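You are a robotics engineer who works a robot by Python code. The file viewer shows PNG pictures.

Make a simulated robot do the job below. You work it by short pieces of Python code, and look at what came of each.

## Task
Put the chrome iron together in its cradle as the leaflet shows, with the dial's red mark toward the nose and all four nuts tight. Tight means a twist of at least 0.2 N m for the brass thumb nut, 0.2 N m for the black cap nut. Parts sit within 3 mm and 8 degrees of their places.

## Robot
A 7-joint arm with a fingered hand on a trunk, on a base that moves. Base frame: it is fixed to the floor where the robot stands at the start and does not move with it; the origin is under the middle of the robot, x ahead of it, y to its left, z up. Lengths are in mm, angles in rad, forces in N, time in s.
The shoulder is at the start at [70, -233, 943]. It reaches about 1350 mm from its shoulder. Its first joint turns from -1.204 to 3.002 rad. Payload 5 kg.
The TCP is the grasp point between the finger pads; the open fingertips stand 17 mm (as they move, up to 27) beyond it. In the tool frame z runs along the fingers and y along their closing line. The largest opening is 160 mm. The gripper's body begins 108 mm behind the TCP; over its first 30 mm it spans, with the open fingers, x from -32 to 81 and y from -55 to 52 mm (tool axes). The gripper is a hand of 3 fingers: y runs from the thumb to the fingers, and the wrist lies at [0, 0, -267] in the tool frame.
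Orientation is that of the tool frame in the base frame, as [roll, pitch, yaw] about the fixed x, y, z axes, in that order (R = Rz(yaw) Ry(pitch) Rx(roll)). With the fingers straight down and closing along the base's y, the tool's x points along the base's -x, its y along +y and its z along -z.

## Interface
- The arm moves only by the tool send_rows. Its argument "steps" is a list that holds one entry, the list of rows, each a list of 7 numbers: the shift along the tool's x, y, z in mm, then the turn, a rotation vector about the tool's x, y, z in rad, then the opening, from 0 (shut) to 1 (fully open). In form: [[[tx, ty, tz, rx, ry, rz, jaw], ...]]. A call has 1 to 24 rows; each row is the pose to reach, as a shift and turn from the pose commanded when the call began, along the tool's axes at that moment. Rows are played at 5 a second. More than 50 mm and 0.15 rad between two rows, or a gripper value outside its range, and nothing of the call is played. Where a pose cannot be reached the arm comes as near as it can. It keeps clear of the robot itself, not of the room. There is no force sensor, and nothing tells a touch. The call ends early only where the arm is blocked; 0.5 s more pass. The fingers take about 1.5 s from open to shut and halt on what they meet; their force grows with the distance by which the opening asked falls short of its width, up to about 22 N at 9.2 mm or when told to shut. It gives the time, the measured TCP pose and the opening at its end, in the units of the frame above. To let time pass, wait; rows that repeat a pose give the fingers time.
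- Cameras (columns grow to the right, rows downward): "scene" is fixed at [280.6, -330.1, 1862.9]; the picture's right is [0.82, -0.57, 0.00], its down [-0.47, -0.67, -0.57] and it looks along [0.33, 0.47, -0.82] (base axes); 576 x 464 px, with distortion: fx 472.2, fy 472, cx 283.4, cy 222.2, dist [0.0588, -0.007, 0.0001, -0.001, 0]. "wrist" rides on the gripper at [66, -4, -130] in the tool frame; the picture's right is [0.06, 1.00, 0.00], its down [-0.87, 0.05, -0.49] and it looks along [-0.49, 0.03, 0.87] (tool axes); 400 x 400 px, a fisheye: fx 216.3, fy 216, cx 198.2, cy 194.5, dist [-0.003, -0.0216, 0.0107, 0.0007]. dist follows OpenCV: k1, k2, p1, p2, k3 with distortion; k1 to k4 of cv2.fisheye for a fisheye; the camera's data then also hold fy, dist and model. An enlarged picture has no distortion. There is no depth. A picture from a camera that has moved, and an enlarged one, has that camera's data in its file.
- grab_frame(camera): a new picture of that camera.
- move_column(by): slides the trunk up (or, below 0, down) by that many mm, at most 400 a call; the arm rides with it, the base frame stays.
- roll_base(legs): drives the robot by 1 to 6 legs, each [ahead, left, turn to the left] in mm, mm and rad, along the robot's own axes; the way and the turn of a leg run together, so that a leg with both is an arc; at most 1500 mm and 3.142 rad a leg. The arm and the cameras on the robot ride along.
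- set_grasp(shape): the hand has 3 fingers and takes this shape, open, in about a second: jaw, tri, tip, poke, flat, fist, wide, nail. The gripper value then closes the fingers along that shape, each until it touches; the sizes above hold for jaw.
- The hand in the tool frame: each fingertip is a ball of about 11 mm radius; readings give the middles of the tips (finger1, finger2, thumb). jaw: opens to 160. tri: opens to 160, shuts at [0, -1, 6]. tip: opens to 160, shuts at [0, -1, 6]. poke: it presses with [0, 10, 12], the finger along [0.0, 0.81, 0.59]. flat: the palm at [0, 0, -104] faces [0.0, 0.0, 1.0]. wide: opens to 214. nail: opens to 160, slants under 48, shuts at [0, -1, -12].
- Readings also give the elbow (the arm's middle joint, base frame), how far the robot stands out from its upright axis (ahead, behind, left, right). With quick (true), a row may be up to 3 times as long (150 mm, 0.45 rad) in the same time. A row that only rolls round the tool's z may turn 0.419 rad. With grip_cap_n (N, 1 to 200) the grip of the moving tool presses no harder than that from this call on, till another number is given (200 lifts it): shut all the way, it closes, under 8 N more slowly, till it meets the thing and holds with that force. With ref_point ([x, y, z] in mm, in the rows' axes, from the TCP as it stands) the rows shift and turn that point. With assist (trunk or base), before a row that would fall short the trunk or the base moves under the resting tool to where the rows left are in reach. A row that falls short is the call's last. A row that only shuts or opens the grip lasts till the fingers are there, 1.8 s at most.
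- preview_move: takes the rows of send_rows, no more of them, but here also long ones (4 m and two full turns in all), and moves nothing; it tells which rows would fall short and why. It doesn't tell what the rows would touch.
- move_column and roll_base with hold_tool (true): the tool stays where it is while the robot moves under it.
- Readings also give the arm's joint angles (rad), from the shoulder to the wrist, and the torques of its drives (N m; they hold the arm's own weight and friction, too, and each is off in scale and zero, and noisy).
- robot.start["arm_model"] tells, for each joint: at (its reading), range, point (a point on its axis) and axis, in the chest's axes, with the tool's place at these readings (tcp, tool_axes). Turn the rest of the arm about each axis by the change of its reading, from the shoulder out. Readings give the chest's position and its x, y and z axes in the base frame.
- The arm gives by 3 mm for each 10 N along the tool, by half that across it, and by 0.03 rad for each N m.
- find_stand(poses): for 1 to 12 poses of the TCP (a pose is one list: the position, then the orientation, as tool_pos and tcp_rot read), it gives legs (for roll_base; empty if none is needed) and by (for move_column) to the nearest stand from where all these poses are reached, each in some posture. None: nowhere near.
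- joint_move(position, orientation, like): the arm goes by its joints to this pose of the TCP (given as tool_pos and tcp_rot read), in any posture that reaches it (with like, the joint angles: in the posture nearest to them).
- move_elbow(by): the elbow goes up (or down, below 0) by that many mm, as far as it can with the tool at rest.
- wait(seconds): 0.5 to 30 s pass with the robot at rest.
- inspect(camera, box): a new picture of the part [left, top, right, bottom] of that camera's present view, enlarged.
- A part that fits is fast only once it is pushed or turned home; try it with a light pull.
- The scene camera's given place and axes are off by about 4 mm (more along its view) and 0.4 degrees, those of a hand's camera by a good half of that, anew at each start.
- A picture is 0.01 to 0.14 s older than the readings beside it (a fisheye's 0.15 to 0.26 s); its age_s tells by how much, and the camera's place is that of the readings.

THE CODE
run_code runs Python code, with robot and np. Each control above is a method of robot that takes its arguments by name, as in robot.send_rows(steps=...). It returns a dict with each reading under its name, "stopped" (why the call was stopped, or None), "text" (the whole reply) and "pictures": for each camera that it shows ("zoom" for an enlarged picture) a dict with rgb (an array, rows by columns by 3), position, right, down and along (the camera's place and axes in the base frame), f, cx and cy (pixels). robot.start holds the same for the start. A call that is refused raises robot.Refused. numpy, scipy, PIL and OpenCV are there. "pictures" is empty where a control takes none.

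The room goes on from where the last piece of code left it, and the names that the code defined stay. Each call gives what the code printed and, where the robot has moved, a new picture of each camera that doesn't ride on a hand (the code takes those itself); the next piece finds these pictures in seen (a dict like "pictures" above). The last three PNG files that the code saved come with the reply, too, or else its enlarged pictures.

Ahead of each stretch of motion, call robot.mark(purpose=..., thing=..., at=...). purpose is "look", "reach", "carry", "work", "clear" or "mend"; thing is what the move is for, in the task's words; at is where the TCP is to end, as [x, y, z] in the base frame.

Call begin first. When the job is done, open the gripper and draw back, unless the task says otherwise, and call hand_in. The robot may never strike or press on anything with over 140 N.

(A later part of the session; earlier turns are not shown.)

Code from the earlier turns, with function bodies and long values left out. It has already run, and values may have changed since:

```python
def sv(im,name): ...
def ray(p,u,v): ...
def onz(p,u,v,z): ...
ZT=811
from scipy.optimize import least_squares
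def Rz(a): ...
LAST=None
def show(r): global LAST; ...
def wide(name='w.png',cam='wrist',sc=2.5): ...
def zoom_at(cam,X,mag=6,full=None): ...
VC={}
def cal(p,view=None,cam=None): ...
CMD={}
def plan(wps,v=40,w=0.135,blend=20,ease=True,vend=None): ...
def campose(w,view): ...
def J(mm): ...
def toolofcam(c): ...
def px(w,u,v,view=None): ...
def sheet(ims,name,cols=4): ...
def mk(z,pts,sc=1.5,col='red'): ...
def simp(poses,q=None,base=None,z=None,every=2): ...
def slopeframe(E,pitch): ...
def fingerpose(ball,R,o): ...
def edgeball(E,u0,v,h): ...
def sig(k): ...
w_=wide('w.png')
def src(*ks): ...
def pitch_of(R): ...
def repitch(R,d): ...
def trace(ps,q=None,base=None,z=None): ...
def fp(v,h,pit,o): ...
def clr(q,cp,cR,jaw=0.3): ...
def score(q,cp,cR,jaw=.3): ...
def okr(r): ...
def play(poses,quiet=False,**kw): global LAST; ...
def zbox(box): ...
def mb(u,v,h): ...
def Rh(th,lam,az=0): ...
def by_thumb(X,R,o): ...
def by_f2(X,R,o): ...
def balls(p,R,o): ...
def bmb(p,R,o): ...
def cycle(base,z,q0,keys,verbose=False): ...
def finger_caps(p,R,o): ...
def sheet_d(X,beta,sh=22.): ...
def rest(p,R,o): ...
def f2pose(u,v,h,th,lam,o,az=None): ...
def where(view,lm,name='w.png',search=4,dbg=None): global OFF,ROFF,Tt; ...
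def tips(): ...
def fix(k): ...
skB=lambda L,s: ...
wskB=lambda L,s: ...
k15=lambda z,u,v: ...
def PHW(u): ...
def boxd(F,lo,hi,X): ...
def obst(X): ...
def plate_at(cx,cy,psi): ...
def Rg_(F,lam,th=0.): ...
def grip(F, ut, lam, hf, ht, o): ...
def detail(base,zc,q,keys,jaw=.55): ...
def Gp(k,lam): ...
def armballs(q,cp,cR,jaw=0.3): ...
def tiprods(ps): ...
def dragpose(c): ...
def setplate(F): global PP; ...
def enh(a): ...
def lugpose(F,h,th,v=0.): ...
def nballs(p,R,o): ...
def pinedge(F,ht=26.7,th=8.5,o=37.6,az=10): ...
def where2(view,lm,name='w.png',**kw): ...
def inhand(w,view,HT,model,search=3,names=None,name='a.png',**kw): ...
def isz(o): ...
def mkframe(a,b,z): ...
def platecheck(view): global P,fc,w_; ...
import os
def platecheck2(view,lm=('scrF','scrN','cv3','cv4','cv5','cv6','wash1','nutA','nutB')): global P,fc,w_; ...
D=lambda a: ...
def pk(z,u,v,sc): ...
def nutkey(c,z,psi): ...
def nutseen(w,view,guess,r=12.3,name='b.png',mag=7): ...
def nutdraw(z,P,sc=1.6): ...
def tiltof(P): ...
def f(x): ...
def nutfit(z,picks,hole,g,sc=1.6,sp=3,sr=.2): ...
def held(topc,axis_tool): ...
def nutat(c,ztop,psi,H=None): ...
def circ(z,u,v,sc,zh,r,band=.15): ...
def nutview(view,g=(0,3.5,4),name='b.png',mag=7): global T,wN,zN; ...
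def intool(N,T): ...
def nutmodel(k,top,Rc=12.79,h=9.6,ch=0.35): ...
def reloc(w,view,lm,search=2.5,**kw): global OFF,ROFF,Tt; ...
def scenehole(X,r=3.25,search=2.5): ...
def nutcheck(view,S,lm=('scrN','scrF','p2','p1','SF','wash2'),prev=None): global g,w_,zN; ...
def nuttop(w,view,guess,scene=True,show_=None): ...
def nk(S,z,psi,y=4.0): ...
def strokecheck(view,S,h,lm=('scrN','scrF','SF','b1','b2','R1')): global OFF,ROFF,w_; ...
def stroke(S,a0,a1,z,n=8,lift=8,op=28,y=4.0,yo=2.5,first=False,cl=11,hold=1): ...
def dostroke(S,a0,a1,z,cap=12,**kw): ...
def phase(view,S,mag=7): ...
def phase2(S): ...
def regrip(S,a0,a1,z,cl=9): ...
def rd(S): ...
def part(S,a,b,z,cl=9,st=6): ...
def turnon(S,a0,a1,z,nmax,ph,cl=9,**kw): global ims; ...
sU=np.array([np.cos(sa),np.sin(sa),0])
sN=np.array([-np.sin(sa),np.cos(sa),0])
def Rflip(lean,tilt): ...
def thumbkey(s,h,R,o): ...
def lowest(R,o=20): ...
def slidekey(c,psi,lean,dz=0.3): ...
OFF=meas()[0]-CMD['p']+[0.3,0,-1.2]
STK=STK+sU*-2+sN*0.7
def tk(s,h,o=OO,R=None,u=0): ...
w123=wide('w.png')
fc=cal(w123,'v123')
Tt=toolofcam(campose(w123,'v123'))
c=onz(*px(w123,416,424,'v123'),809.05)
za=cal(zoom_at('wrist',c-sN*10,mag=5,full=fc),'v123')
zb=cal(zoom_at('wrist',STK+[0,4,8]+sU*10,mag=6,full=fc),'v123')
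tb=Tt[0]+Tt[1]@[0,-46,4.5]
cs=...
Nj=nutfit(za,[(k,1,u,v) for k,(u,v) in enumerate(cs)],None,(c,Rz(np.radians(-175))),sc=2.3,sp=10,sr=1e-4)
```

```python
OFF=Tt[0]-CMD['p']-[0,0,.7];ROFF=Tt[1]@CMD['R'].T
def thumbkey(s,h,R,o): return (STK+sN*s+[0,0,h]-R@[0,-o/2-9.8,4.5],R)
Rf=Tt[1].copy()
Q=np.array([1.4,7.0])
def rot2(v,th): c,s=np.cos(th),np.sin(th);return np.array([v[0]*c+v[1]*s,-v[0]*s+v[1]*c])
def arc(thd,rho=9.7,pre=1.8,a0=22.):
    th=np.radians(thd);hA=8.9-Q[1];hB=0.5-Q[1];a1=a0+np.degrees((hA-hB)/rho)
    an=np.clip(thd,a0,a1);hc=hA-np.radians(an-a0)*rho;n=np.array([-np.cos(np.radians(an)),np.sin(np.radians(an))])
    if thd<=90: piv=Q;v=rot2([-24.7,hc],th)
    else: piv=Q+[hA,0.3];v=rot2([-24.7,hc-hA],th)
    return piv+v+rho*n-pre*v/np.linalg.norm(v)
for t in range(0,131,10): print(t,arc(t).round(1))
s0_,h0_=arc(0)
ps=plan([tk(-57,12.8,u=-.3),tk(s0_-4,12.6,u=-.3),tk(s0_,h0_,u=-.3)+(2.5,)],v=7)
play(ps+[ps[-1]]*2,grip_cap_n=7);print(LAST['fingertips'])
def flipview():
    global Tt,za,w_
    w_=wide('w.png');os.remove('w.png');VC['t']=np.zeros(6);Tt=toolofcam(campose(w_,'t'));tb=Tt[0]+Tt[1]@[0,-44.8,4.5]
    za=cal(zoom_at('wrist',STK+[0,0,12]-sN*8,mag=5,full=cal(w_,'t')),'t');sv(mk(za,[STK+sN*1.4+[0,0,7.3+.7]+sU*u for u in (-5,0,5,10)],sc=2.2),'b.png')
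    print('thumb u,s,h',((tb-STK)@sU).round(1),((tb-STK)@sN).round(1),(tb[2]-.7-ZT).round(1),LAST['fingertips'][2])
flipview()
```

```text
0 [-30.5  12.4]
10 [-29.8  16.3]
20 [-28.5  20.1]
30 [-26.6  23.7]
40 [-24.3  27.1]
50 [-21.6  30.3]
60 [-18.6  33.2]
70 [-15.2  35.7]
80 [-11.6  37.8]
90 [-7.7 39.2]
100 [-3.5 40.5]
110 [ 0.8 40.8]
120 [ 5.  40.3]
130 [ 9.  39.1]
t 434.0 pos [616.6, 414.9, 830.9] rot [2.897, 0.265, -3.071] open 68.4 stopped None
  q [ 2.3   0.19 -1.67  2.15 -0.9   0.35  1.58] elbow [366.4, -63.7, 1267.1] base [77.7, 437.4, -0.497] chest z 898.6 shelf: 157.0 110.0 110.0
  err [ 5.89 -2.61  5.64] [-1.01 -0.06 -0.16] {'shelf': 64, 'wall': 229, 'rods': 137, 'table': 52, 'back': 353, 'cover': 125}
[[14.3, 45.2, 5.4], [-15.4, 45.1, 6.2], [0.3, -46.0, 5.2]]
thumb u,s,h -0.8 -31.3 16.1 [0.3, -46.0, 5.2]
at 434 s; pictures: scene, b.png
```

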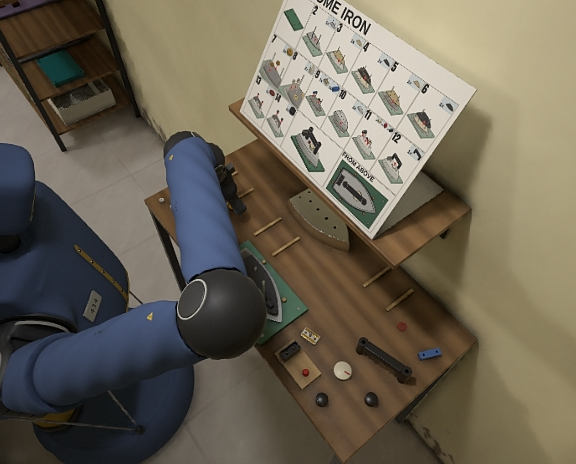

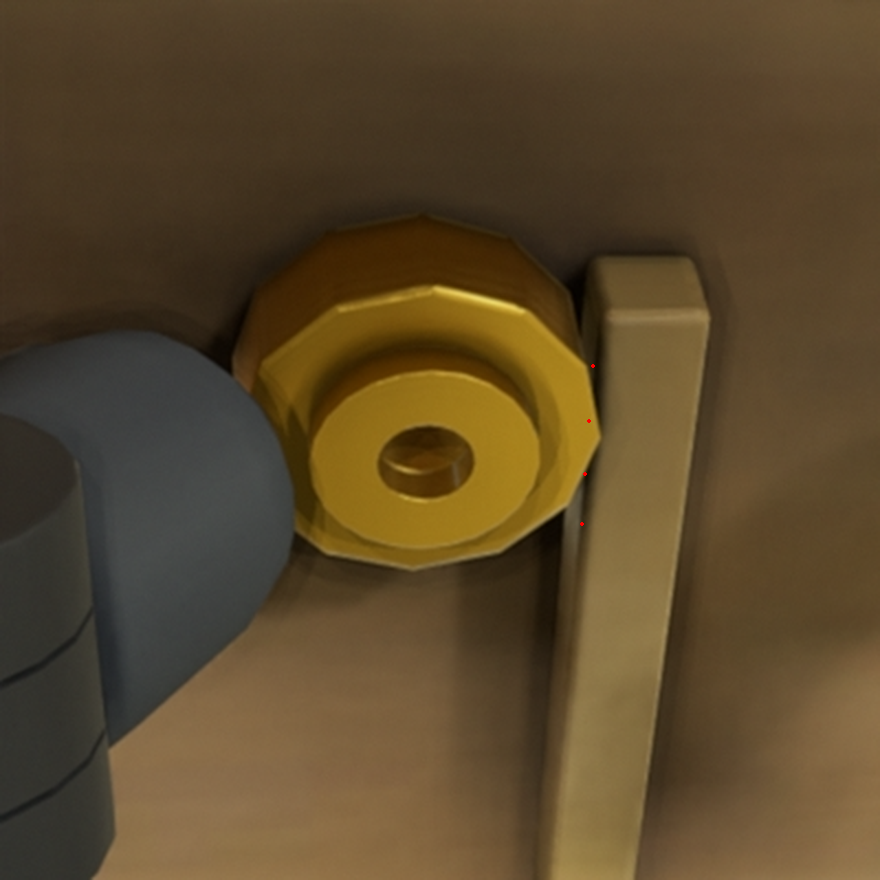

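```python
print(LAST['joint torques'])
OFF=np.array([5.9,-.9,1.0]);ROFF=np.eye(3);Rf=Rflip(11,3)
ps=plan([tk(-37,15.5,R=Rflip(14,12),u=-1),tk(-37.5,13.5,u=-1.6),tk(-34,12.7,u=-1.6)+(3,),tk(-31.6,12.6,u=-1.6)+(2,),tk(-31,12.6,u=4.6)+(2.5,)],v=5,w=.08)
simp(ps,every=0)
play(ps+[ps[-1]]*2);print(LAST['fingertips'],LAST['joint torques']);flipview()
```

```text
[32.55, 2.69, 13.17, -8.91, 2.2, -0.02, -0.02]
worst {'shelf': 47, 'wall': 219, 'rods': 133, 'table': 45, 'back': 354, 'cover': 125, 'm': 31}
t 436.7 pos [624.2, 418.4, 820.8] rot [3.1, 0.188, -3.08] open 71.0 stopped None
  q [ 2.38  0.05 -1.71  2.06 -1.01  0.46  1.59] elbow [382.4, 22.4, 1303.2] base [77.7, 437.4, -0.497] chest z 898.1 shelf: 136.0 87.0 87.0
  err [ 5.75 -1.66  2.87] [-0.62  0.19 -0.39] {'shelf': 41, 'wall': 213, 'rods': 153, 'table': 57, 'back': 359, 'cover': 124}
[[14.3, 45.2, 5.4], [-15.4, 45.1, 6.2], [0.1, -47.7, 5.1]] [33.07, 9.65, 13.31, -10.84, 1.0, -0.59, -0.27]
thumb u,s,h 3.9 -30.6 12.8 [0.1, -47.7, 5.1]
at 437 s; pictures: scene, b.png
```

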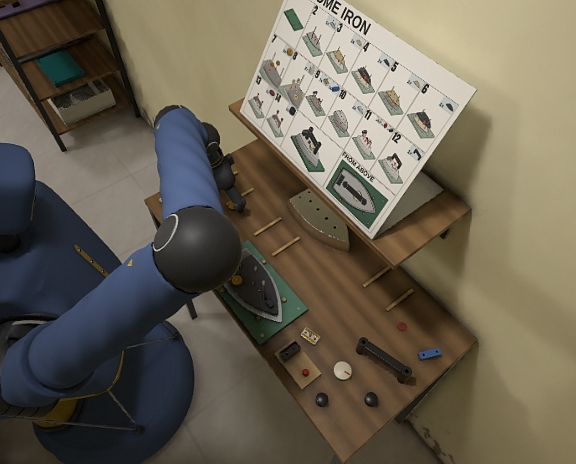

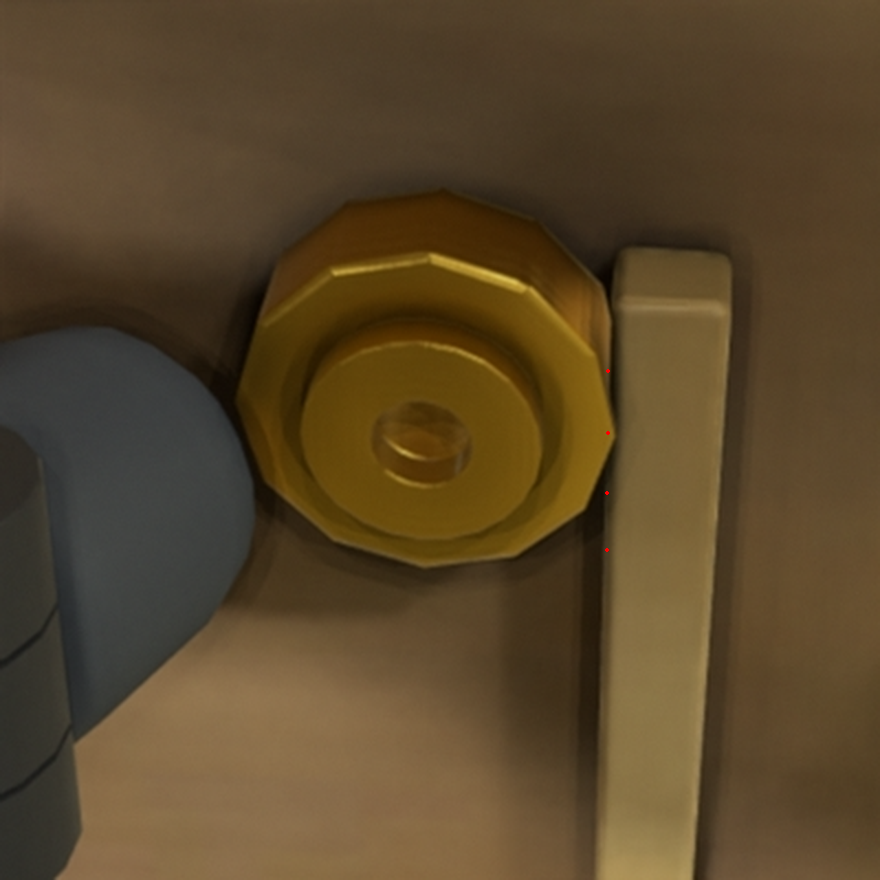

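```python
def arc(thd,rho=9.7,pre=2.2,a0=26.,L=25.5):
    th=np.radians(thd);hA=8.9-Q[1];hB=0.5-Q[1];a1=a0+np.degrees((hA-hB)/rho)
    an=np.clip(thd,a0,a1);hc=hA-np.radians(an-a0)*rho;n=np.array([-np.cos(np.radians(an)),np.sin(np.radians(an))])
    if thd<=90: piv=Q;v=rot2([-L,hc],th)
    else: piv=Q+[hA,0.3];v=rot2([-L,hc-hA],th)
    return piv+v+rho*n-pre*v/np.linalg.norm(v)
print(arc(0),arc(20))
ps=[tk(-35,14,u=3),tk(-35.5,14,u=.3),tk(-34.5,13.6,u=0),tk(-32.5,13.3,u=0),tk(-31,13.2,u=0),tk(*arc(0),u=0),tk(*arc(0),u=0)]+[tk(*arc(t),u=0) for t in (3,7,12,17,22,25,25,25)]
play(ps);print(LAST['fingertips'],LAST['joint torques']);flipview()
```

```text
[-30.62  12.99] [-28.62  20.86]
t 439.8 pos [619.7, 421.7, 829.0] rot [3.088, 0.19, -3.075] open 69.7 stopped None
  q [ 2.39  0.06 -1.7   2.06 -1.    0.48  1.6 ] elbow [375.0, 18.0, 1305.5] base [77.7, 437.4, -0.497] chest z 897.8 shelf: 144.0 89.0 89.0
  err [ 6.06 -1.34  0.99] [0.06 0.12 0.03] {'shelf': 43, 'wall': 219, 'rods': 153, 'table': 64, 'back': 357, 'cover': 132}
[[14.3, 45.2, 5.4], [-15.4, 45.1, 6.2], [0.1, -47.1, 5.6]] [35.2, 12.27, 13.98, -11.83, 0.29, -0.47, -0.27]
thumb u,s,h -0.2 -27.0 21.3 [0.1, -47.1, 5.6]
at 440 s; pictures: scene, b.png
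```

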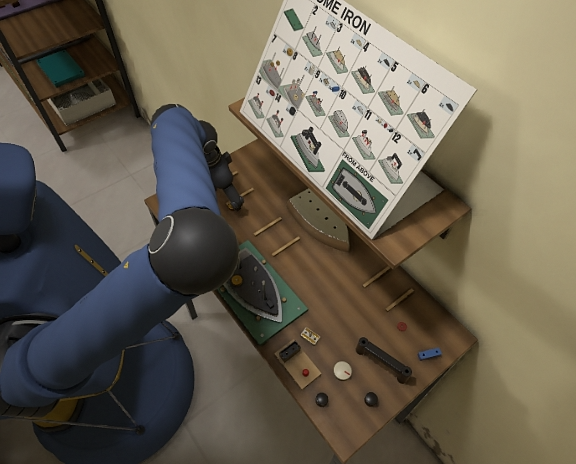

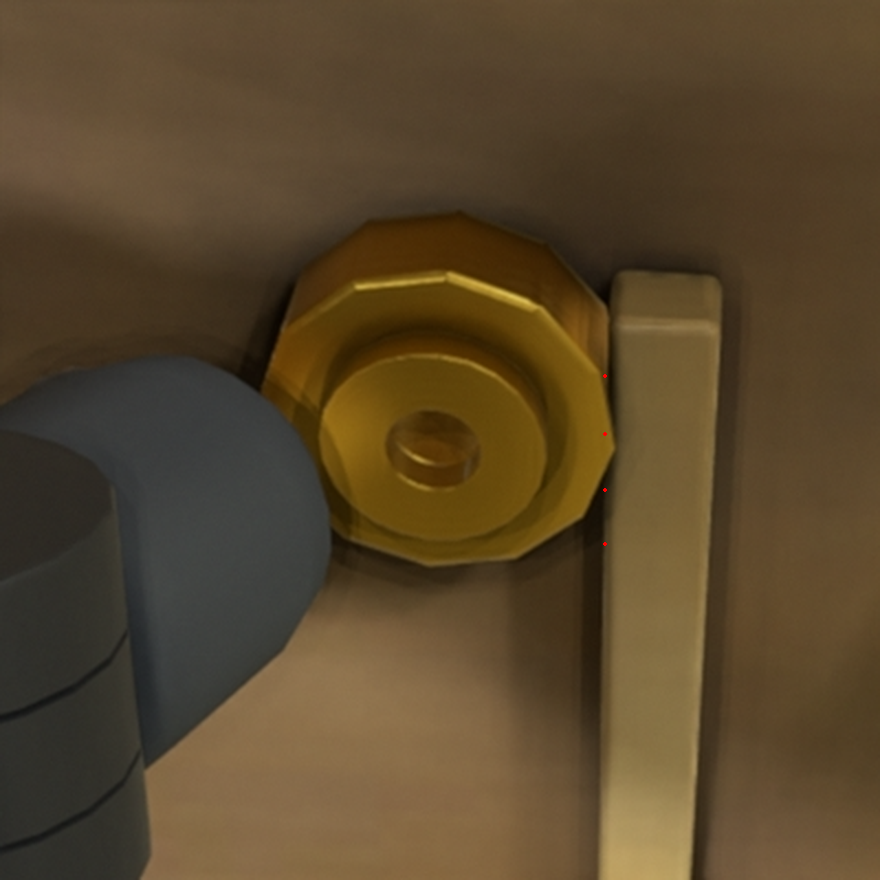

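```python
ol=[(190,357),(240,377),(280,413),(312,462),(327,510),(331,545),(322,585),(300,622)]
def f(x):
    C=Tt[0]+Tt[1]@[x[0],x[1],5.3];out=[]
    for u,v in ol:
        o,d=ray(*pk(za,u,v,2.2));out.append(np.linalg.norm(np.cross(C-o,d))-x[2])
    return out
s=least_squares(f,[0,-47,11.5]);print(s.x,np.round(s.fun,2))
cs=[(447,272),(355,282),(286,324),None,None,(345,540),(430,566),(517,557),(587,514),(615,444),(597,369),(535,304)]
Nj=nutfit(za,[(k,1)+c_ for k,c_ in enumerate(cs) if c_],None,(STK-sN*11+[0,0,9.5],Rz(np.radians(-178))),sc=2.2,sp=10,sr=1e-4)
print('nut u,s,z',(Nj[0]-STK)@sU,(Nj[0]-STK)@sN,Nj[0][2],np.degrees(np.arctan2(Nj[1][1,0],Nj[1][0,0]))%30)
C=Tt[0]+Tt[1]@[s.x[0],s.x[1],5.3];print('ball rel nut',(C-Nj[0])@sU,(C-Nj[0])@sN,C[2]-Nj[0][2]+9.2)
```

```text
[ -0.37 -46.53  11.94] [ 0.01  0.09 -0.1  -0.12 -0.03  0.18  0.11 -0.15]
fit n 10 res [0.8 2.2 4.9 2.5 1.5 0.8 2.3 1.6 2.  2.7] sd [0.25 0.04 0.37] [0.01 0.01 0.15]
nut u,s,z -0.2368626059720473 -10.570734473227272 808.1212484656047 28.347517570352636
ball rel nut 0.5945899855395654 -18.1107975054202 21.928190017312158
at 440 s; pictures: none, as the robot has not moved
```

```python
OFF=Tt[0]-CMD['p'];print(OFF)
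def thumbkey(s,h,R,o): return (STK+sN*s+[0,0,h]-R@[-.4,-46.5,5.3],R)
Q=np.array([2.2,7.0])
def arc(thd,rho=9.9,pre=2.8,a0=26.,L=25.6):
    th=np.radians(thd);hA=8.9-Q[1];hB=0.5-Q[1];a1=a0+np.degrees((hA-hB)/rho)
    an=np.clip(thd,a0,a1);hc=hA-np.radians(an-a0)*rho;n=np.array([-np.cos(np.radians(an)),np.sin(np.radians(an))])
    if thd<=90: piv=Q;v=rot2([-L,hc],th)
    else: piv=Q+[hA,0.3];v=rot2([-L,hc-hA],th)
    return piv+v+rho*n-pre*v/np.linalg.norm(v)
print(arc(0))
ps=[tk(-32,21,u=0),tk(-35,17,u=0),tk(-35,14,u=0),tk(-33,13.1,u=0),tk(-31,13.0,u=0),tk(*arc(0),u=0),tk(*arc(0),u=0)]+[tk(*arc(t),u=0) for t in (3,7,12,17,22,25,25,25)]
play(ps,grip_cap_n=12);print(LAST['fingertips'],LAST['joint torques'])
def flipview():
    global Tt,za,w_
    w_=wide('w.png');os.remove('w.png');VC['t']=np.zeros(6);Tt=toolofcam(campose(w_,'t'));tb=Tt[0]+Tt[1]@[-.4,-46.5,5.3]
    za=cal(zoom_at('wrist',STK+[0,0,14]-sN*6,mag=5,full=cal(w_,'t')),'t');sv(mk(za,[STK+sN*2.2+[0,0,7.3]+sU*u for u in (-5,0,5,10)],sc=2.2),'b.png')
    print('thumb (unloaded) u,s,h',((tb-STK)@sU).round(1),((tb-STK)@sN).round(1),(tb[2]-ZT).round(1),LAST['fingertips'][2])
flipview()
```

```text
[ 5.72 -0.2   0.39]
[-29.51  13.03]
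t 442.9 pos [618.7, 424.0, 829.2] rot [3.088, 0.19, -3.075] open 70.0 stopped None
  q [ 2.39  0.05 -1.69  2.06 -1.01  0.48  1.6 ] elbow [373.8, 18.3, 1303.2] base [77.7, 437.4, -0.497] chest z 897.8 shelf: 144.0 88.0 88.0
  err [ 5.62 -1.   -0.04] [0.06 0.12 0.03] {'shelf': 42, 'wall': 219, 'rods': 156, 'table': 66, 'back': 358, 'cover': 133}
[[14.3, 45.2, 5.4], [-15.4, 45.1, 6.2], [0.1, -47.1, 5.6]] [34.76, 11.82, 14.44, -11.97, 0.2, -0.53, -0.13]
thumb (unloaded) u,s,h 0.3 -26.4 21.5 [0.1, -47.1, 5.6]
at 443 s; pictures: scene, b.png
```

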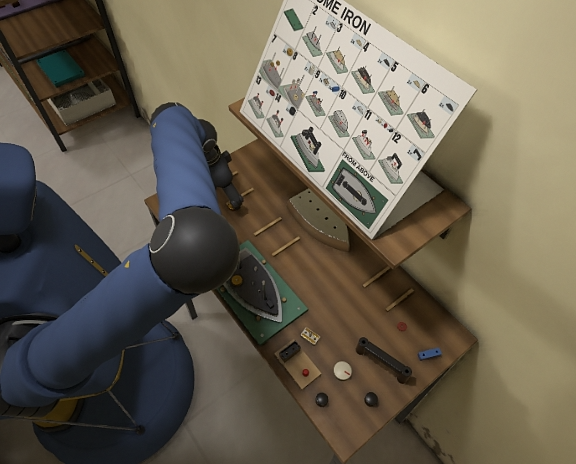

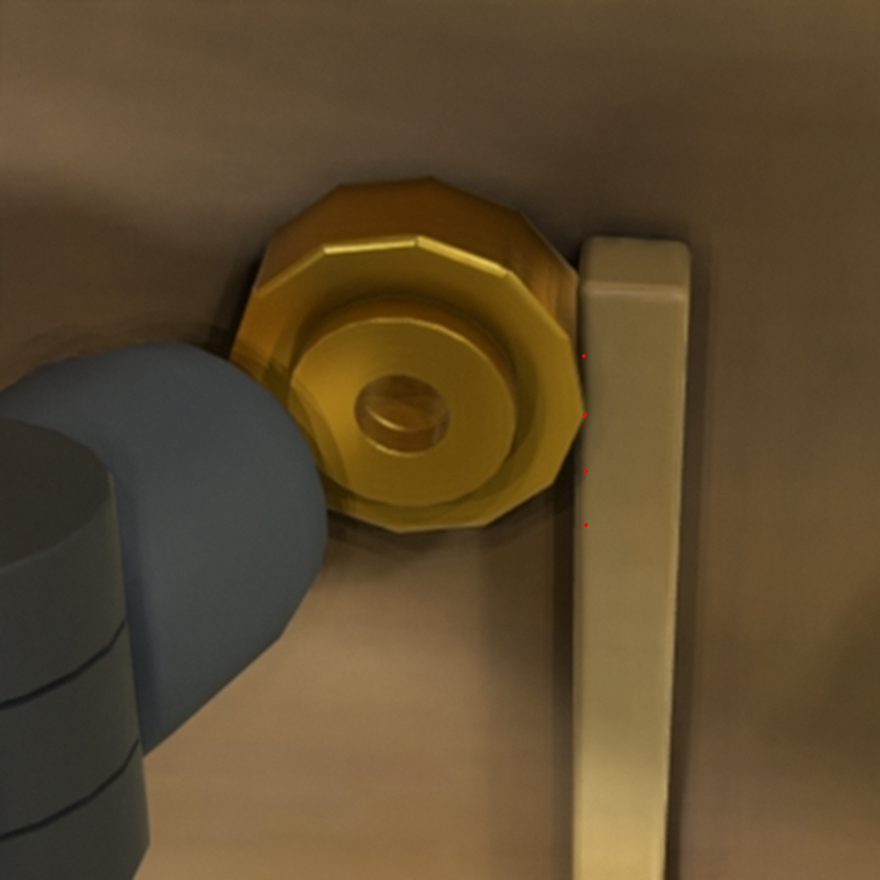

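```python
ps=[tk(-32,21,u=0),tk(-35,17,u=0),tk(-35,14,u=0),tk(-33,13.1,u=0),tk(-31,13.0,u=0),tk(-29,13,u=0),tk(-28,13,u=0),tk(-28,13,u=0),tk(-28,13,u=0)]
play(ps,grip_cap_n=200);print(LAST['fingertips'],LAST['joint torques']);flipview()
```

```text
t 445.2 pos [618.0, 422.7, 822.3] rot [3.091, 0.188, -3.077] open 71.2 stopped None
  q [ 2.38  0.05 -1.7   2.07 -1.    0.46  1.6 ] elbow [381.3, 16.8, 1302.4] base [77.7, 437.4, -0.497] chest z 899.0 shelf: 142.0 92.0 92.0
  err [ 4.83 -0.96  2.57] [-0.11  0.22 -0.12] {'shelf': 45, 'wall': 219, 'rods': 152, 'table': 57, 'back': 358, 'cover': 129}
[[14.3, 45.2, 5.4], [-15.4, 45.1, 6.2], [0.1, -49.4, 5.6]] [35.42, 10.01, 15.29, -12.08, 1.42, -0.28, -0.17]
thumb (unloaded) u,s,h -1.0 -29.7 13.4 [0.1, -49.4, 5.6]
at 445 s; pictures: scene, b.png
```

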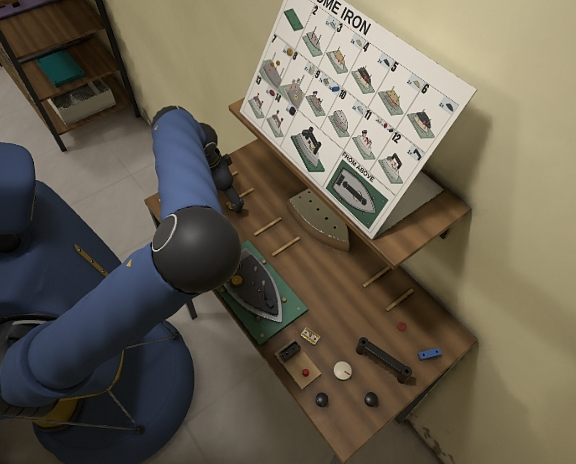

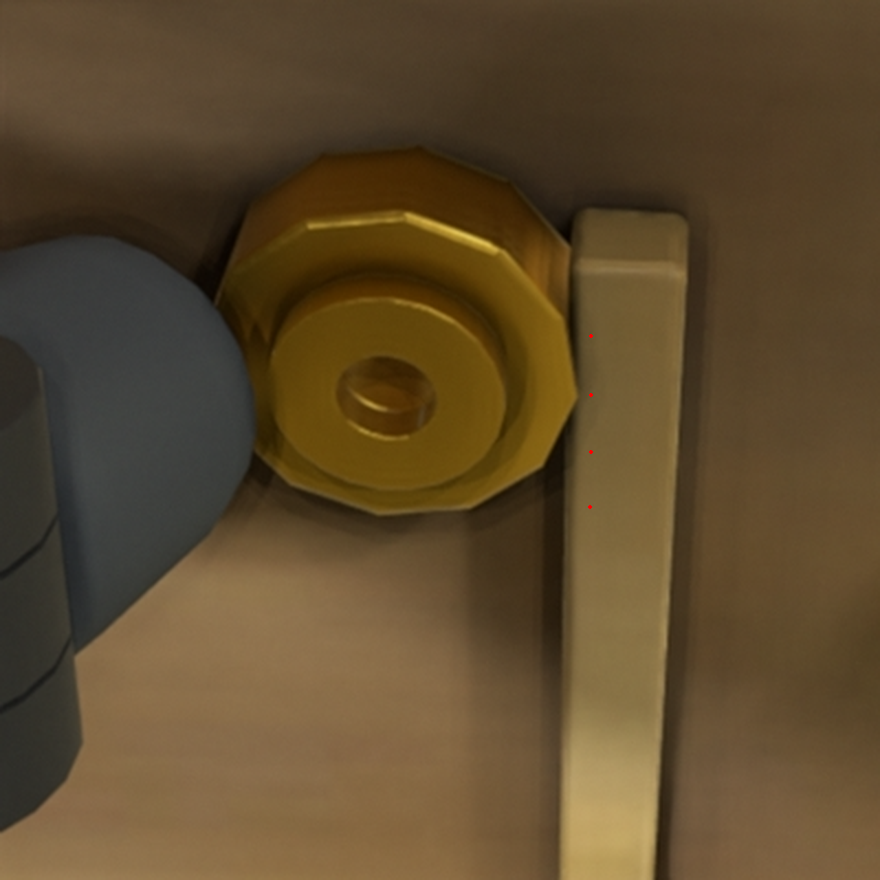

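```python
def arc(thd,rho=9.9,pre=(7.,4.),a0=26.,L=25.6):
    th=np.radians(thd);hA=8.9-Q[1];hB=0.5-Q[1];a1=a0+np.degrees((hA-hB)/rho)
    an=np.clip(thd,a0,a1);hc=hA-np.radians(an-a0)*rho;n=np.array([-np.cos(np.radians(an)),np.sin(np.radians(an))])
    if thd<=90: piv=Q;v=rot2([-L,hc],th)
    else: piv=Q+[hA,0.3];v=rot2([-L,hc-hA],th)
    return piv+v+rho*n-np.array(pre)*v/np.linalg.norm(v)
print(arc(0),arc(25))
ps=[tk(-26.5,13,u=0.3),tk(*arc(0),u=0.3)]+[tk(*arc(t),u=0.3) for t in (3,7,12,17,22,25,25,25)]
play(ps);print(LAST['fingertips'],LAST['joint torques']);flipview()
```

```text
[-25.32  12.94] [-22.99  21.93]
t 447.7 pos [619.5, 427.8, 829.6] rot [3.089, 0.189, -3.075] open 69.6 stopped None
  q [ 2.39  0.04 -1.69  2.06 -1.01  0.48  1.6 ] elbow [377.6, 25.5, 1303.5] base [77.7, 437.4, -0.497] chest z 898.9 shelf: 143.0 89.0 89.0
  err [ 6.36 -0.88  0.94] [0.   0.17 0.02] {'shelf': 42, 'wall': 219, 'rods': 157, 'table': 64, 'back': 358, 'cover': 134}
[[14.3, 45.2, 5.4], [-15.4, 45.1, 6.2], [0.0, -46.6, 4.4]] [35.24, 12.3, 14.18, -11.71, 0.23, -0.44, -0.16]
thumb (unloaded) u,s,h 0.4 -22.9 23.1 [0.0, -46.6, 4.4]
at 448 s; pictures: scene, b.png
```

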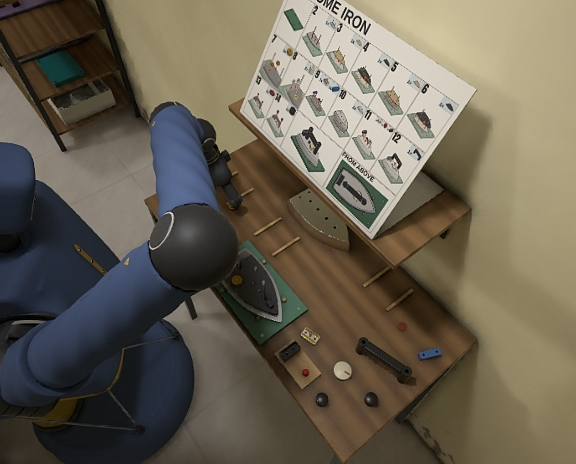

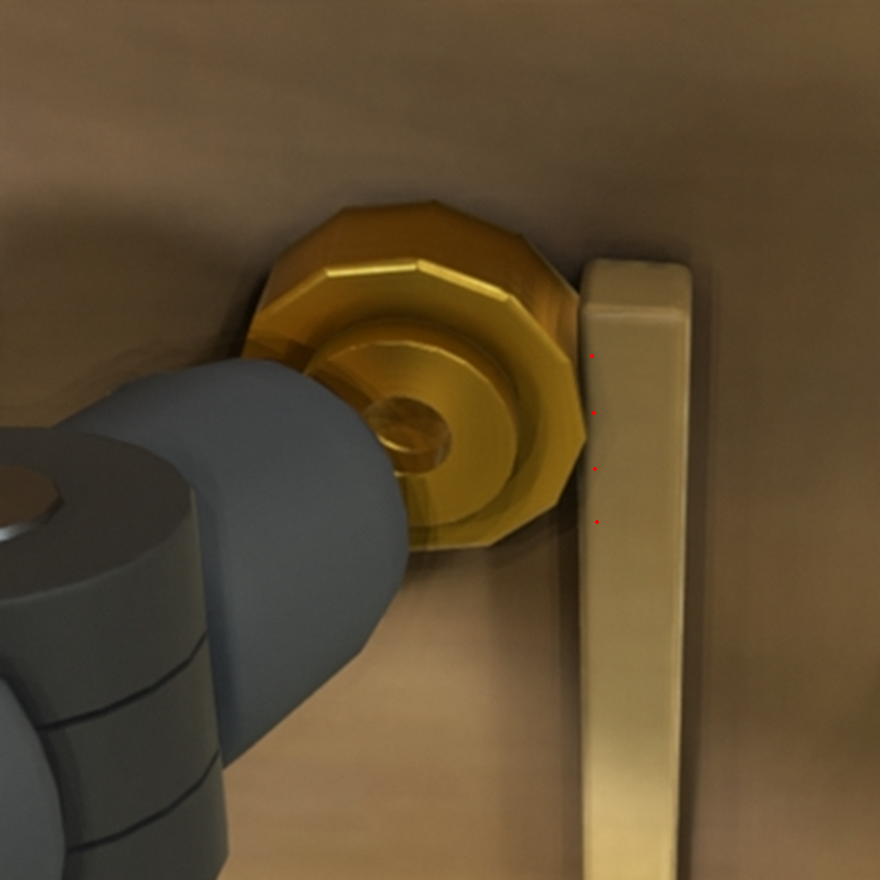

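```python
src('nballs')
Rf=Rflip(9,3);ON=46
ps=plan([(CMD['p']+[0,-8,12],Rf,None)],v=10);play(ps,quiet=True)
r=show(robot.set_grasp(shape='nail'));CMD['jaw']=1.
NE=np.array([0,-ON/2-3.6,-1.])
def nkey(s,h,u=0,R=None): R=Rf if R is None else R;return fix((STK+sN*s+sU*u+[0,0,h]-R@NE,R))+(J(ON),)
k=nkey(-29,16)
ps=plan([(CMD['p'],None,J(70)),k],v=10);play(ps+[ps[-1]]*2);print(LAST['fingertips'],LAST['joint torques'])
w124=wide('w.png');VC['t']=np.zeros(6);Tt=toolofcam(campose(w124,'t'));tb=Tt[0]+Tt[1]@NE
za=cal(zoom_at('wrist',tb+sN*8,mag=5,full=cal(w124,'t')),'t');sv(mk(za,[Tt[0]+Tt[1]@(NE+[x,0,0]) for x in (-7,0,7)],sc=2.2),'b.png')
```

```text
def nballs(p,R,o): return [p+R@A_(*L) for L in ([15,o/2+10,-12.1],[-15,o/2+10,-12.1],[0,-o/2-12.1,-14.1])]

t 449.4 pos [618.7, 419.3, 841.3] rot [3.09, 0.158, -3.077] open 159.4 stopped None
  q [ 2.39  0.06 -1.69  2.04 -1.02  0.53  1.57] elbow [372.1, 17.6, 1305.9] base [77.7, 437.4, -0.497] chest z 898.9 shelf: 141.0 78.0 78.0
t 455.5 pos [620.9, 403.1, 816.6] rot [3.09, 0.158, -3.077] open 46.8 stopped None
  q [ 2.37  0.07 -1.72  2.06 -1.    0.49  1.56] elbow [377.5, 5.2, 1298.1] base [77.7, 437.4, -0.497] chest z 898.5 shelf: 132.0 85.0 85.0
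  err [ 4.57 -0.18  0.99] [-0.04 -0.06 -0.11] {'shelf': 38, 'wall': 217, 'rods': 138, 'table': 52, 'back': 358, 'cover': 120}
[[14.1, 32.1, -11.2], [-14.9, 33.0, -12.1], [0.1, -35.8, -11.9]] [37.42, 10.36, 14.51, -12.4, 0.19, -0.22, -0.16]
at 456 s; pictures: scene, w.png, b.png
```

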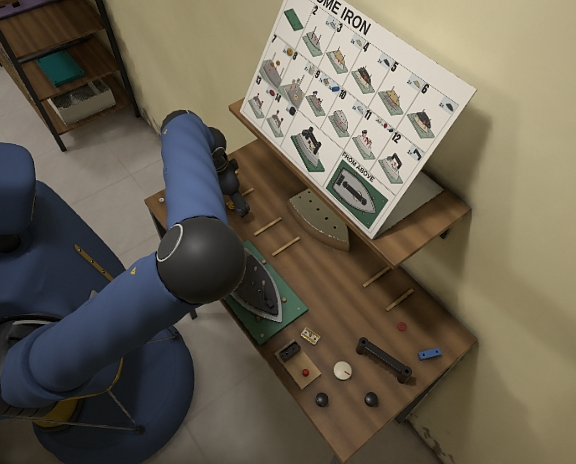

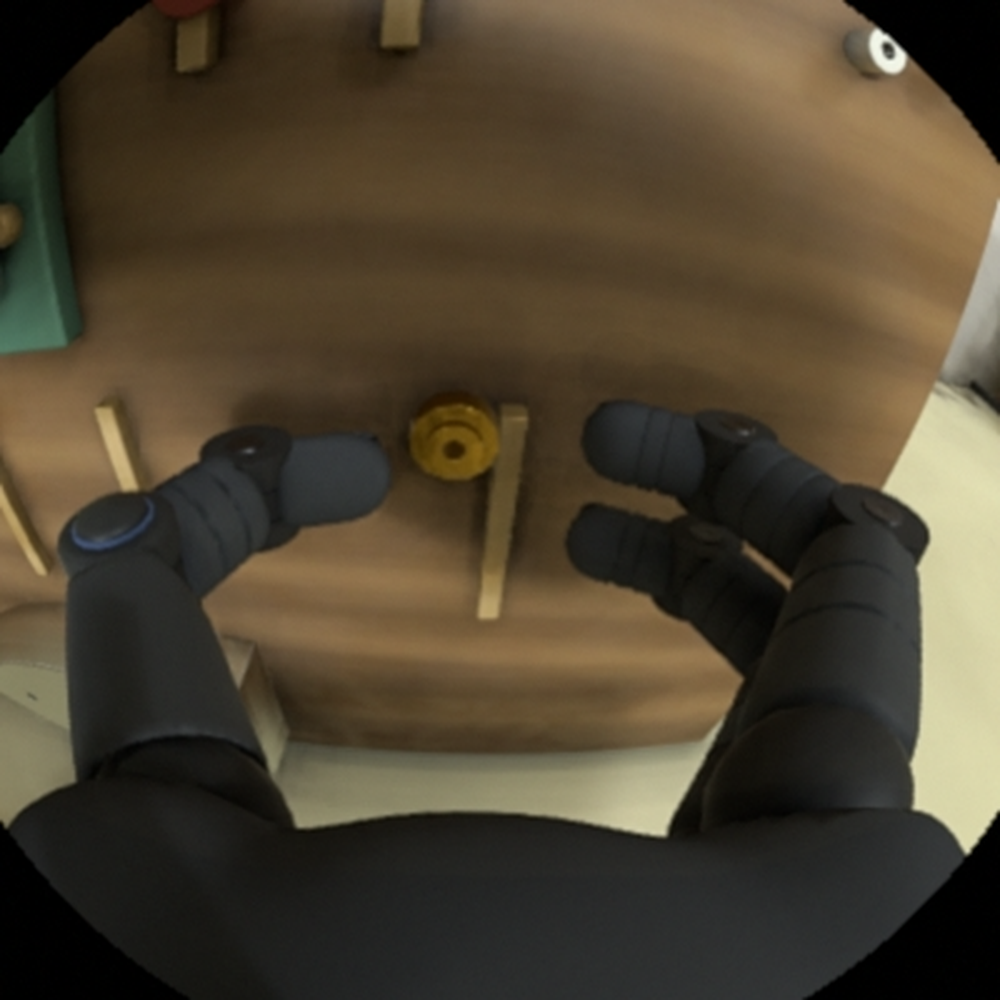

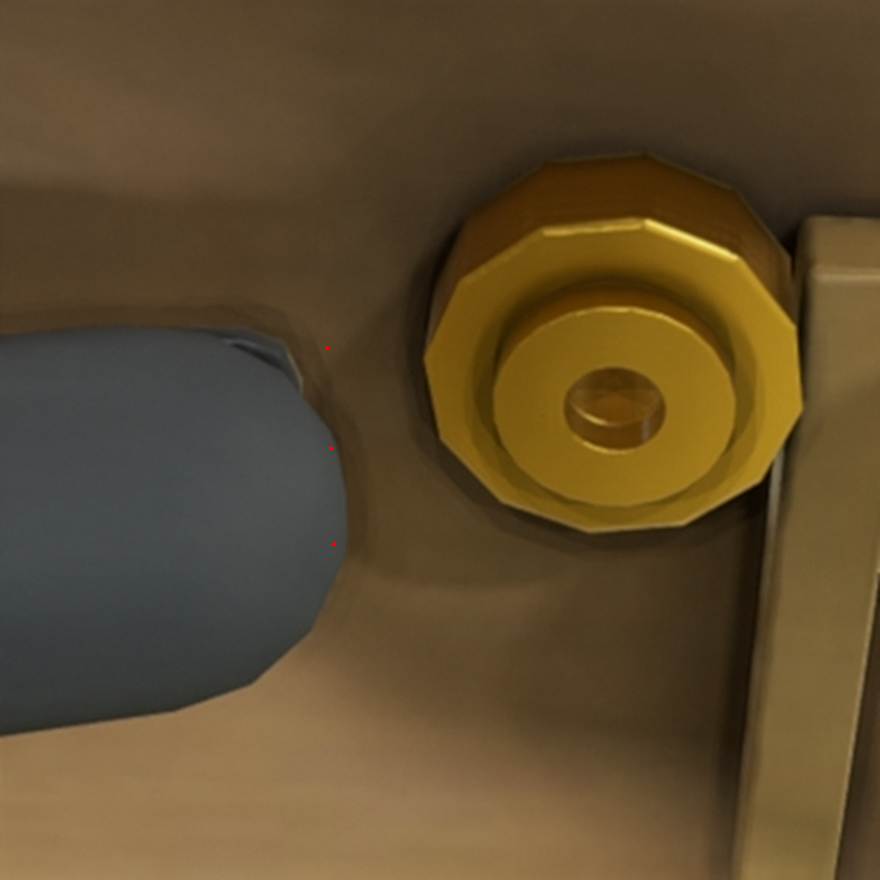

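```python
cs=[(645,220),(545,228),(461,278),(426,361),(442,441),(504,502),(595,532),(685,526),(760,478),(803,408),(797,329),(740,256)]
Nj=nutfit(za,[(k,1)+c_ for k,c_ in enumerate(cs) if c_],None,(STK-sN*11+[0,0,9.5],Rz(np.radians(-178))),sc=2.2,sp=10,sr=1e-4)
print('nut u,s,z',(Nj[0]-STK)@sU,(Nj[0]-STK)@sN,Nj[0][2],Tt[0]-CMD['p'])
NE=np.array([0,-28.3,0.])
OFF=Tt[0]-CMD['p']+sN*(-10.6-(Nj[0]-STK)@sN)+sU*(0-(Nj[0]-STK)@sU)+[0,0,(808.8-Nj[0][2])*.7];print(OFF)
def narc(thd,pre=(6.,3.5),L=25.4,hc=-0.9):
    th=np.radians(thd);v=rot2([-L,hc],th);return Q+v-np.array(pre)*v/np.linalg.norm(v)-[0,0.5]
ps=[nkey(-31,12),nkey(-31,8),nkey(-29,5.8),nkey(-26,5.5),nkey(-23,5.5),nkey(-20,5.5),nkey(*narc(0)),nkey(*narc(0))]+[nkey(*narc(t)) for t in (3,7,12,17,22,25,25,25)]
play(ps);print(LAST['fingertips'],LAST['joint torques'])
def flipview():
    global Tt,za,w_
    w_=wide('w.png');os.remove('w.png');VC['t']=np.zeros(6);Tt=toolofcam(campose(w_,'t'));tb=Tt[0]+Tt[1]@NE
    za=cal(zoom_at('wrist',STK+[0,0,14]-sN*4,mag=5,full=cal(w_,'t')),'t');sv(mk(za,[STK+sN*2.2+[0,0,7.3]+sU*u for u in (-5,0,5,10)],sc=2.2),'b.png')
    print('nail (unloaded) u,s,h',((tb-STK)@sU).round(1),((tb-STK)@sN).round(1),(tb[2]-ZT).round(1),LAST['fingertips'][2])
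flipview()
```

```text
fit n 12 res [0.5 2.1 2.1 1.7 1.4 0.1 2.3 1.3 2.3 0.9 1.5 0.7] sd [0.19 0.03 0.28] [0.01 0.01 0.13]
nut u,s,z -1.2463885129310261 -10.517244046531347 809.3418952238376 [4.64 0.07 2.  ]
[5.88 0.07 1.62]
t 458.9 pos [621.7, 413.2, 815.5] rot [3.094, 0.157, -3.078] open 47.8 stopped None
  q [ 2.37  0.05 -1.71  2.05 -1.01  0.49  1.58] elbow [385.6, 16.8, 1297.1] base [77.7, 437.4, -0.497] chest z 899.4 shelf: 131.0 85.0 85.0
  err [ 6.69 -4.73  0.98] [-0.27 -0.01 -0.2 ] {'shelf': 38, 'wall': 216, 'rods': 147, 'table': 52, 'back': 360, 'cover': 123}
[[15.4, 34.1, -12.2], [-14.1, 34.0, -11.4], [0.6, -36.0, -12.1]] [34.78, 4.6, 20.27, -12.85, 5.12, -0.54, -0.18]
nail (unloaded) u,s,h -1.1 -20.5 14.6 [0.6, -36.0, -12.1]
at 459 s; pictures: scene, b.png
```

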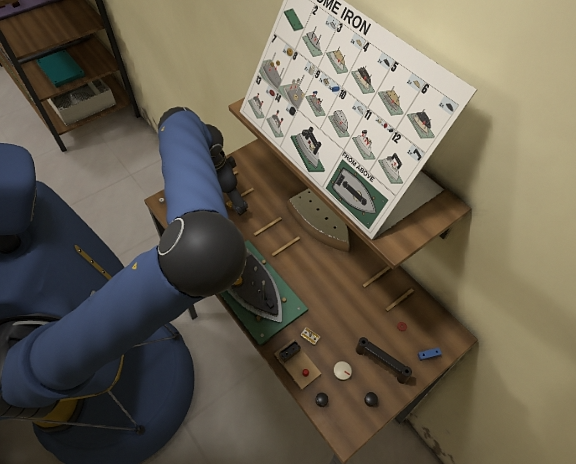

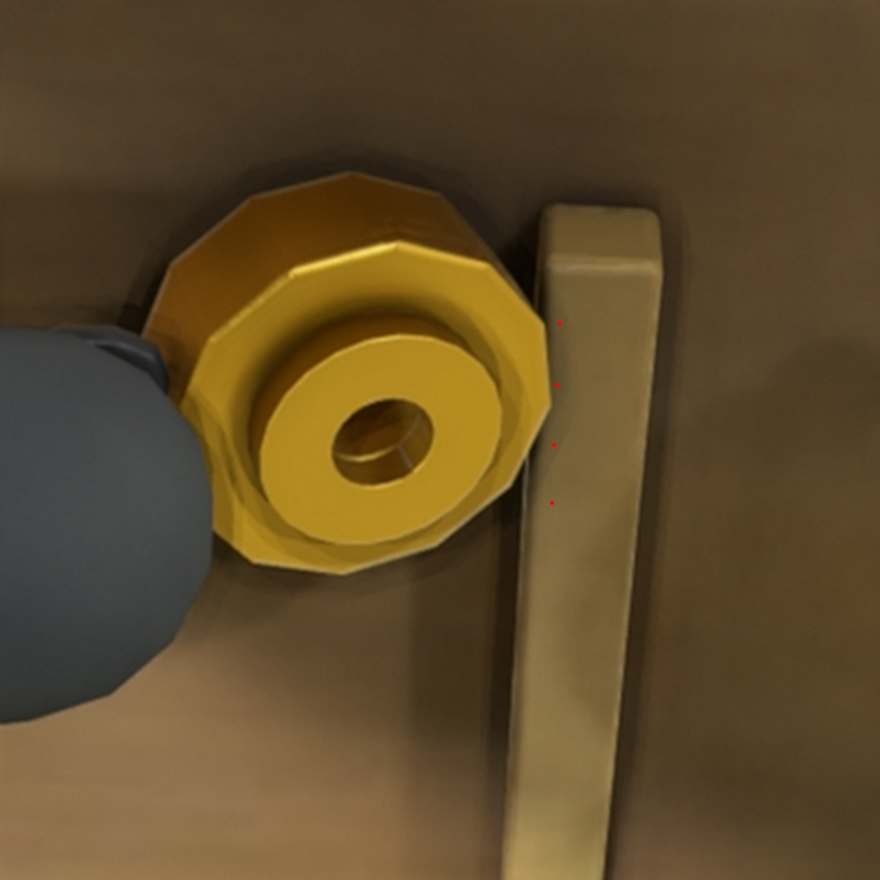

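```python
OFF=np.array([5.9,0.0,0.9])
ps=[nkey(*narc(t,pre=(p_,3.))) for t,p_ in ((28,5.2),(33,4.4),(39,3.8),(46,3.5),(53,3.5),(58,3.5),(60,3.5),(60,3.5),(60,3.5))]
play(ps);print(LAST['fingertips'],LAST['joint torques']);flipview();print(narc(60,pre=(0,0)))
```

```text
t 461.5 pos [619.2, 422.0, 829.1] rot [3.098, 0.157, -3.076] open 47.6 stopped None
  q [ 2.38  0.04 -1.7   2.04 -1.01  0.51  1.58] elbow [381.6, 24.9, 1301.3] base [77.7, 437.3, -0.497] chest z 899.3 shelf: 134.0 80.0 80.0
  err [ 4.62 -2.25  3.42] [-0.5  -0.03 -0.12] {'shelf': 33, 'wall': 216, 'rods': 155, 'table': 64, 'back': 359, 'cover': 130}
[[15.4, 34.1, -12.2], [-14.1, 34.0, -11.4], [-0.1, -39.6, -11.0]] [32.41, 7.79, 14.63, -10.36, 2.11, -0.35, -0.09]
nail (unloaded) u,s,h -1.1 -9.7 27.5 [-0.1, -39.6, -11.0]
[-11.28  28.05]
at 461 s; pictures: scene, b.png
```

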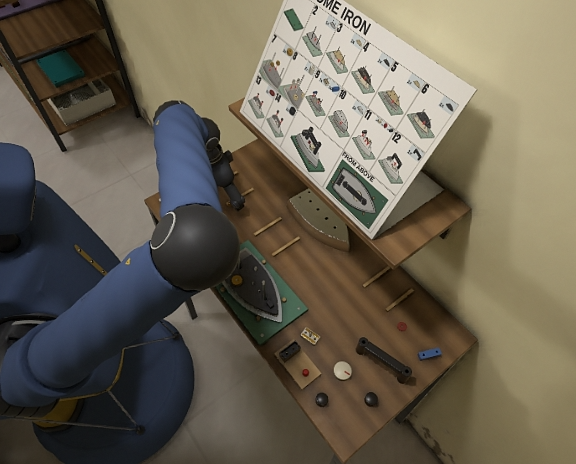

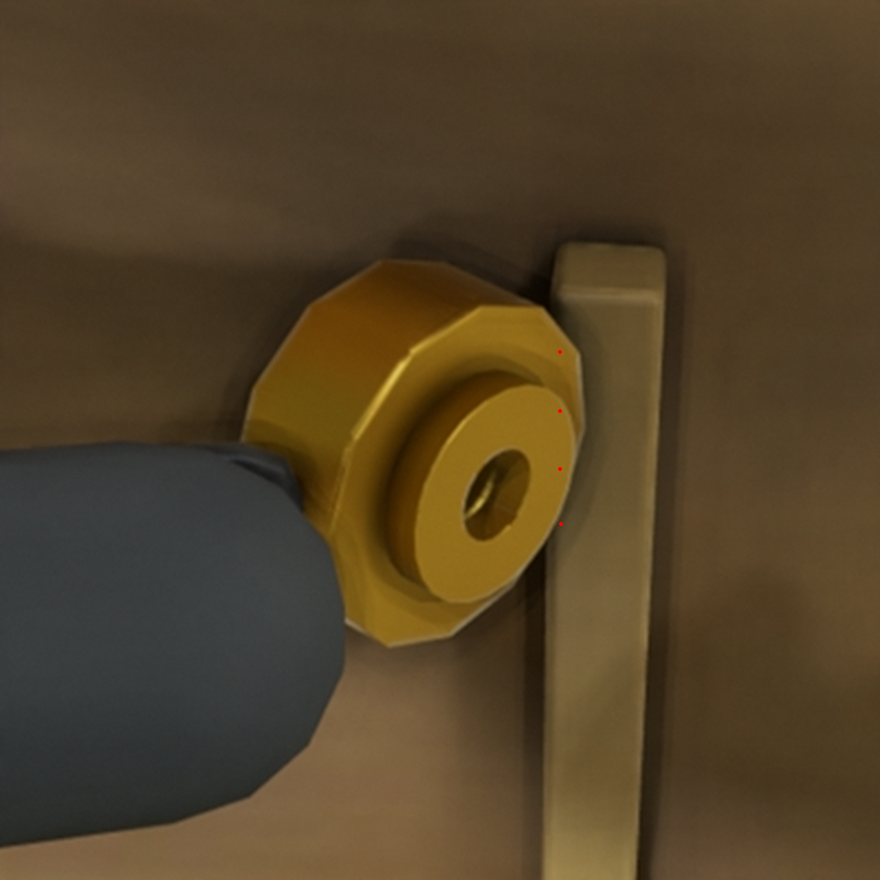

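```python
ps=[nkey(*(narc(t,pre=(3.5,pv_))+[ds,0])) for t,pv_,ds in ((65,2.8,.3),(72,2.5,.8),(79,2.3,1.3),(85,2.1,1.8),(89,2.,2.),(89,2.,2.),(89,2.,2.))]
play(ps);print(LAST['fingertips'],LAST['joint torques']);flipview();print(narc(89,pre=(0,0)))
```

```text
t 463.0 pos [619.2, 433.8, 833.9] rot [3.098, 0.158, -3.076] open 47.6 stopped None
  q [ 2.39  0.03 -1.69  2.03 -1.02  0.52  1.59] elbow [382.8, 34.5, 1304.8] base [77.7, 437.4, -0.497] chest z 899.4 shelf: 136.0 79.0 79.0
  err [ 5.45 -2.88  3.84] [-0.49 -0.09 -0.12] {'shelf': 32, 'wall': 216, 'rods': 165, 'table': 69, 'back': 360, 'cover': 136}
[[15.4, 34.1, -12.2], [-14.1, 34.0, -11.4], [-0.3, -35.0, -12.4]] [31.79, 9.53, 12.72, -10.05, 0.95, -0.03, -0.03]
nail (unloaded) u,s,h -0.6 2.3 32.4 [-0.3, -35.0, -12.4]
[ 0.86 31.88]
at 463 s; pictures: scene, b.png
```

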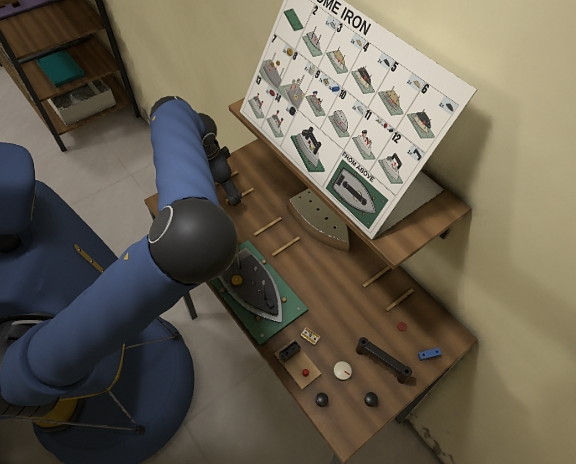

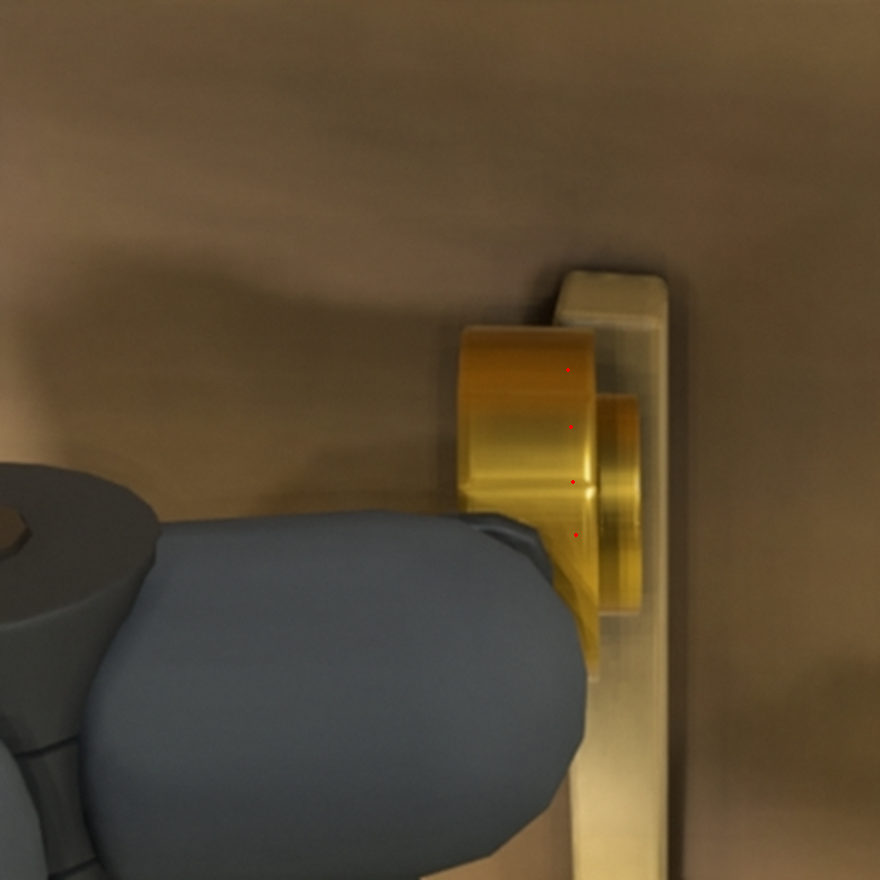

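```python
p0=CMD['p'].copy();R=CMD['R']
ps=[(p0+sN*ds+[0,0,dz],R,J(ON)) for ds,dz in ((2,.6),(4.5,1.3),(7.5,1.8),(11,2.1),(14.5,2.1),(18,2.1),(21,2.3),(23,4),(23,8),(23,10),(23,10),(23,10))]
play(ps);print(LAST['fingertips'],LAST['joint torques']);w125=wide('w.png')
```

```text
t 465.6 pos [618.6, 459.2, 840.9] rot [3.09, 0.16, -3.076] open 48.2 stopped None
  q [ 2.4  -0.   -1.67  2.   -1.01  0.54  1.61] elbow [385.9, 49.8, 1309.1] base [77.7, 437.4, -0.497] chest z 897.6 shelf: 142.0 84.0 84.0
  err [ 6.37 -0.43  0.84] [-0.03 -0.17 -0.05] {'shelf': 38, 'wall': 216, 'rods': 185, 'table': 77, 'back': 360, 'cover': 150}
[[15.4, 34.1, -12.2], [-14.1, 34.0, -11.4], [-0.2, -35.0, -13.2]] [34.98, 13.47, 13.54, -12.84, 0.26, -0.35, -0.26]
at 466 s; pictures: scene, w.png
```

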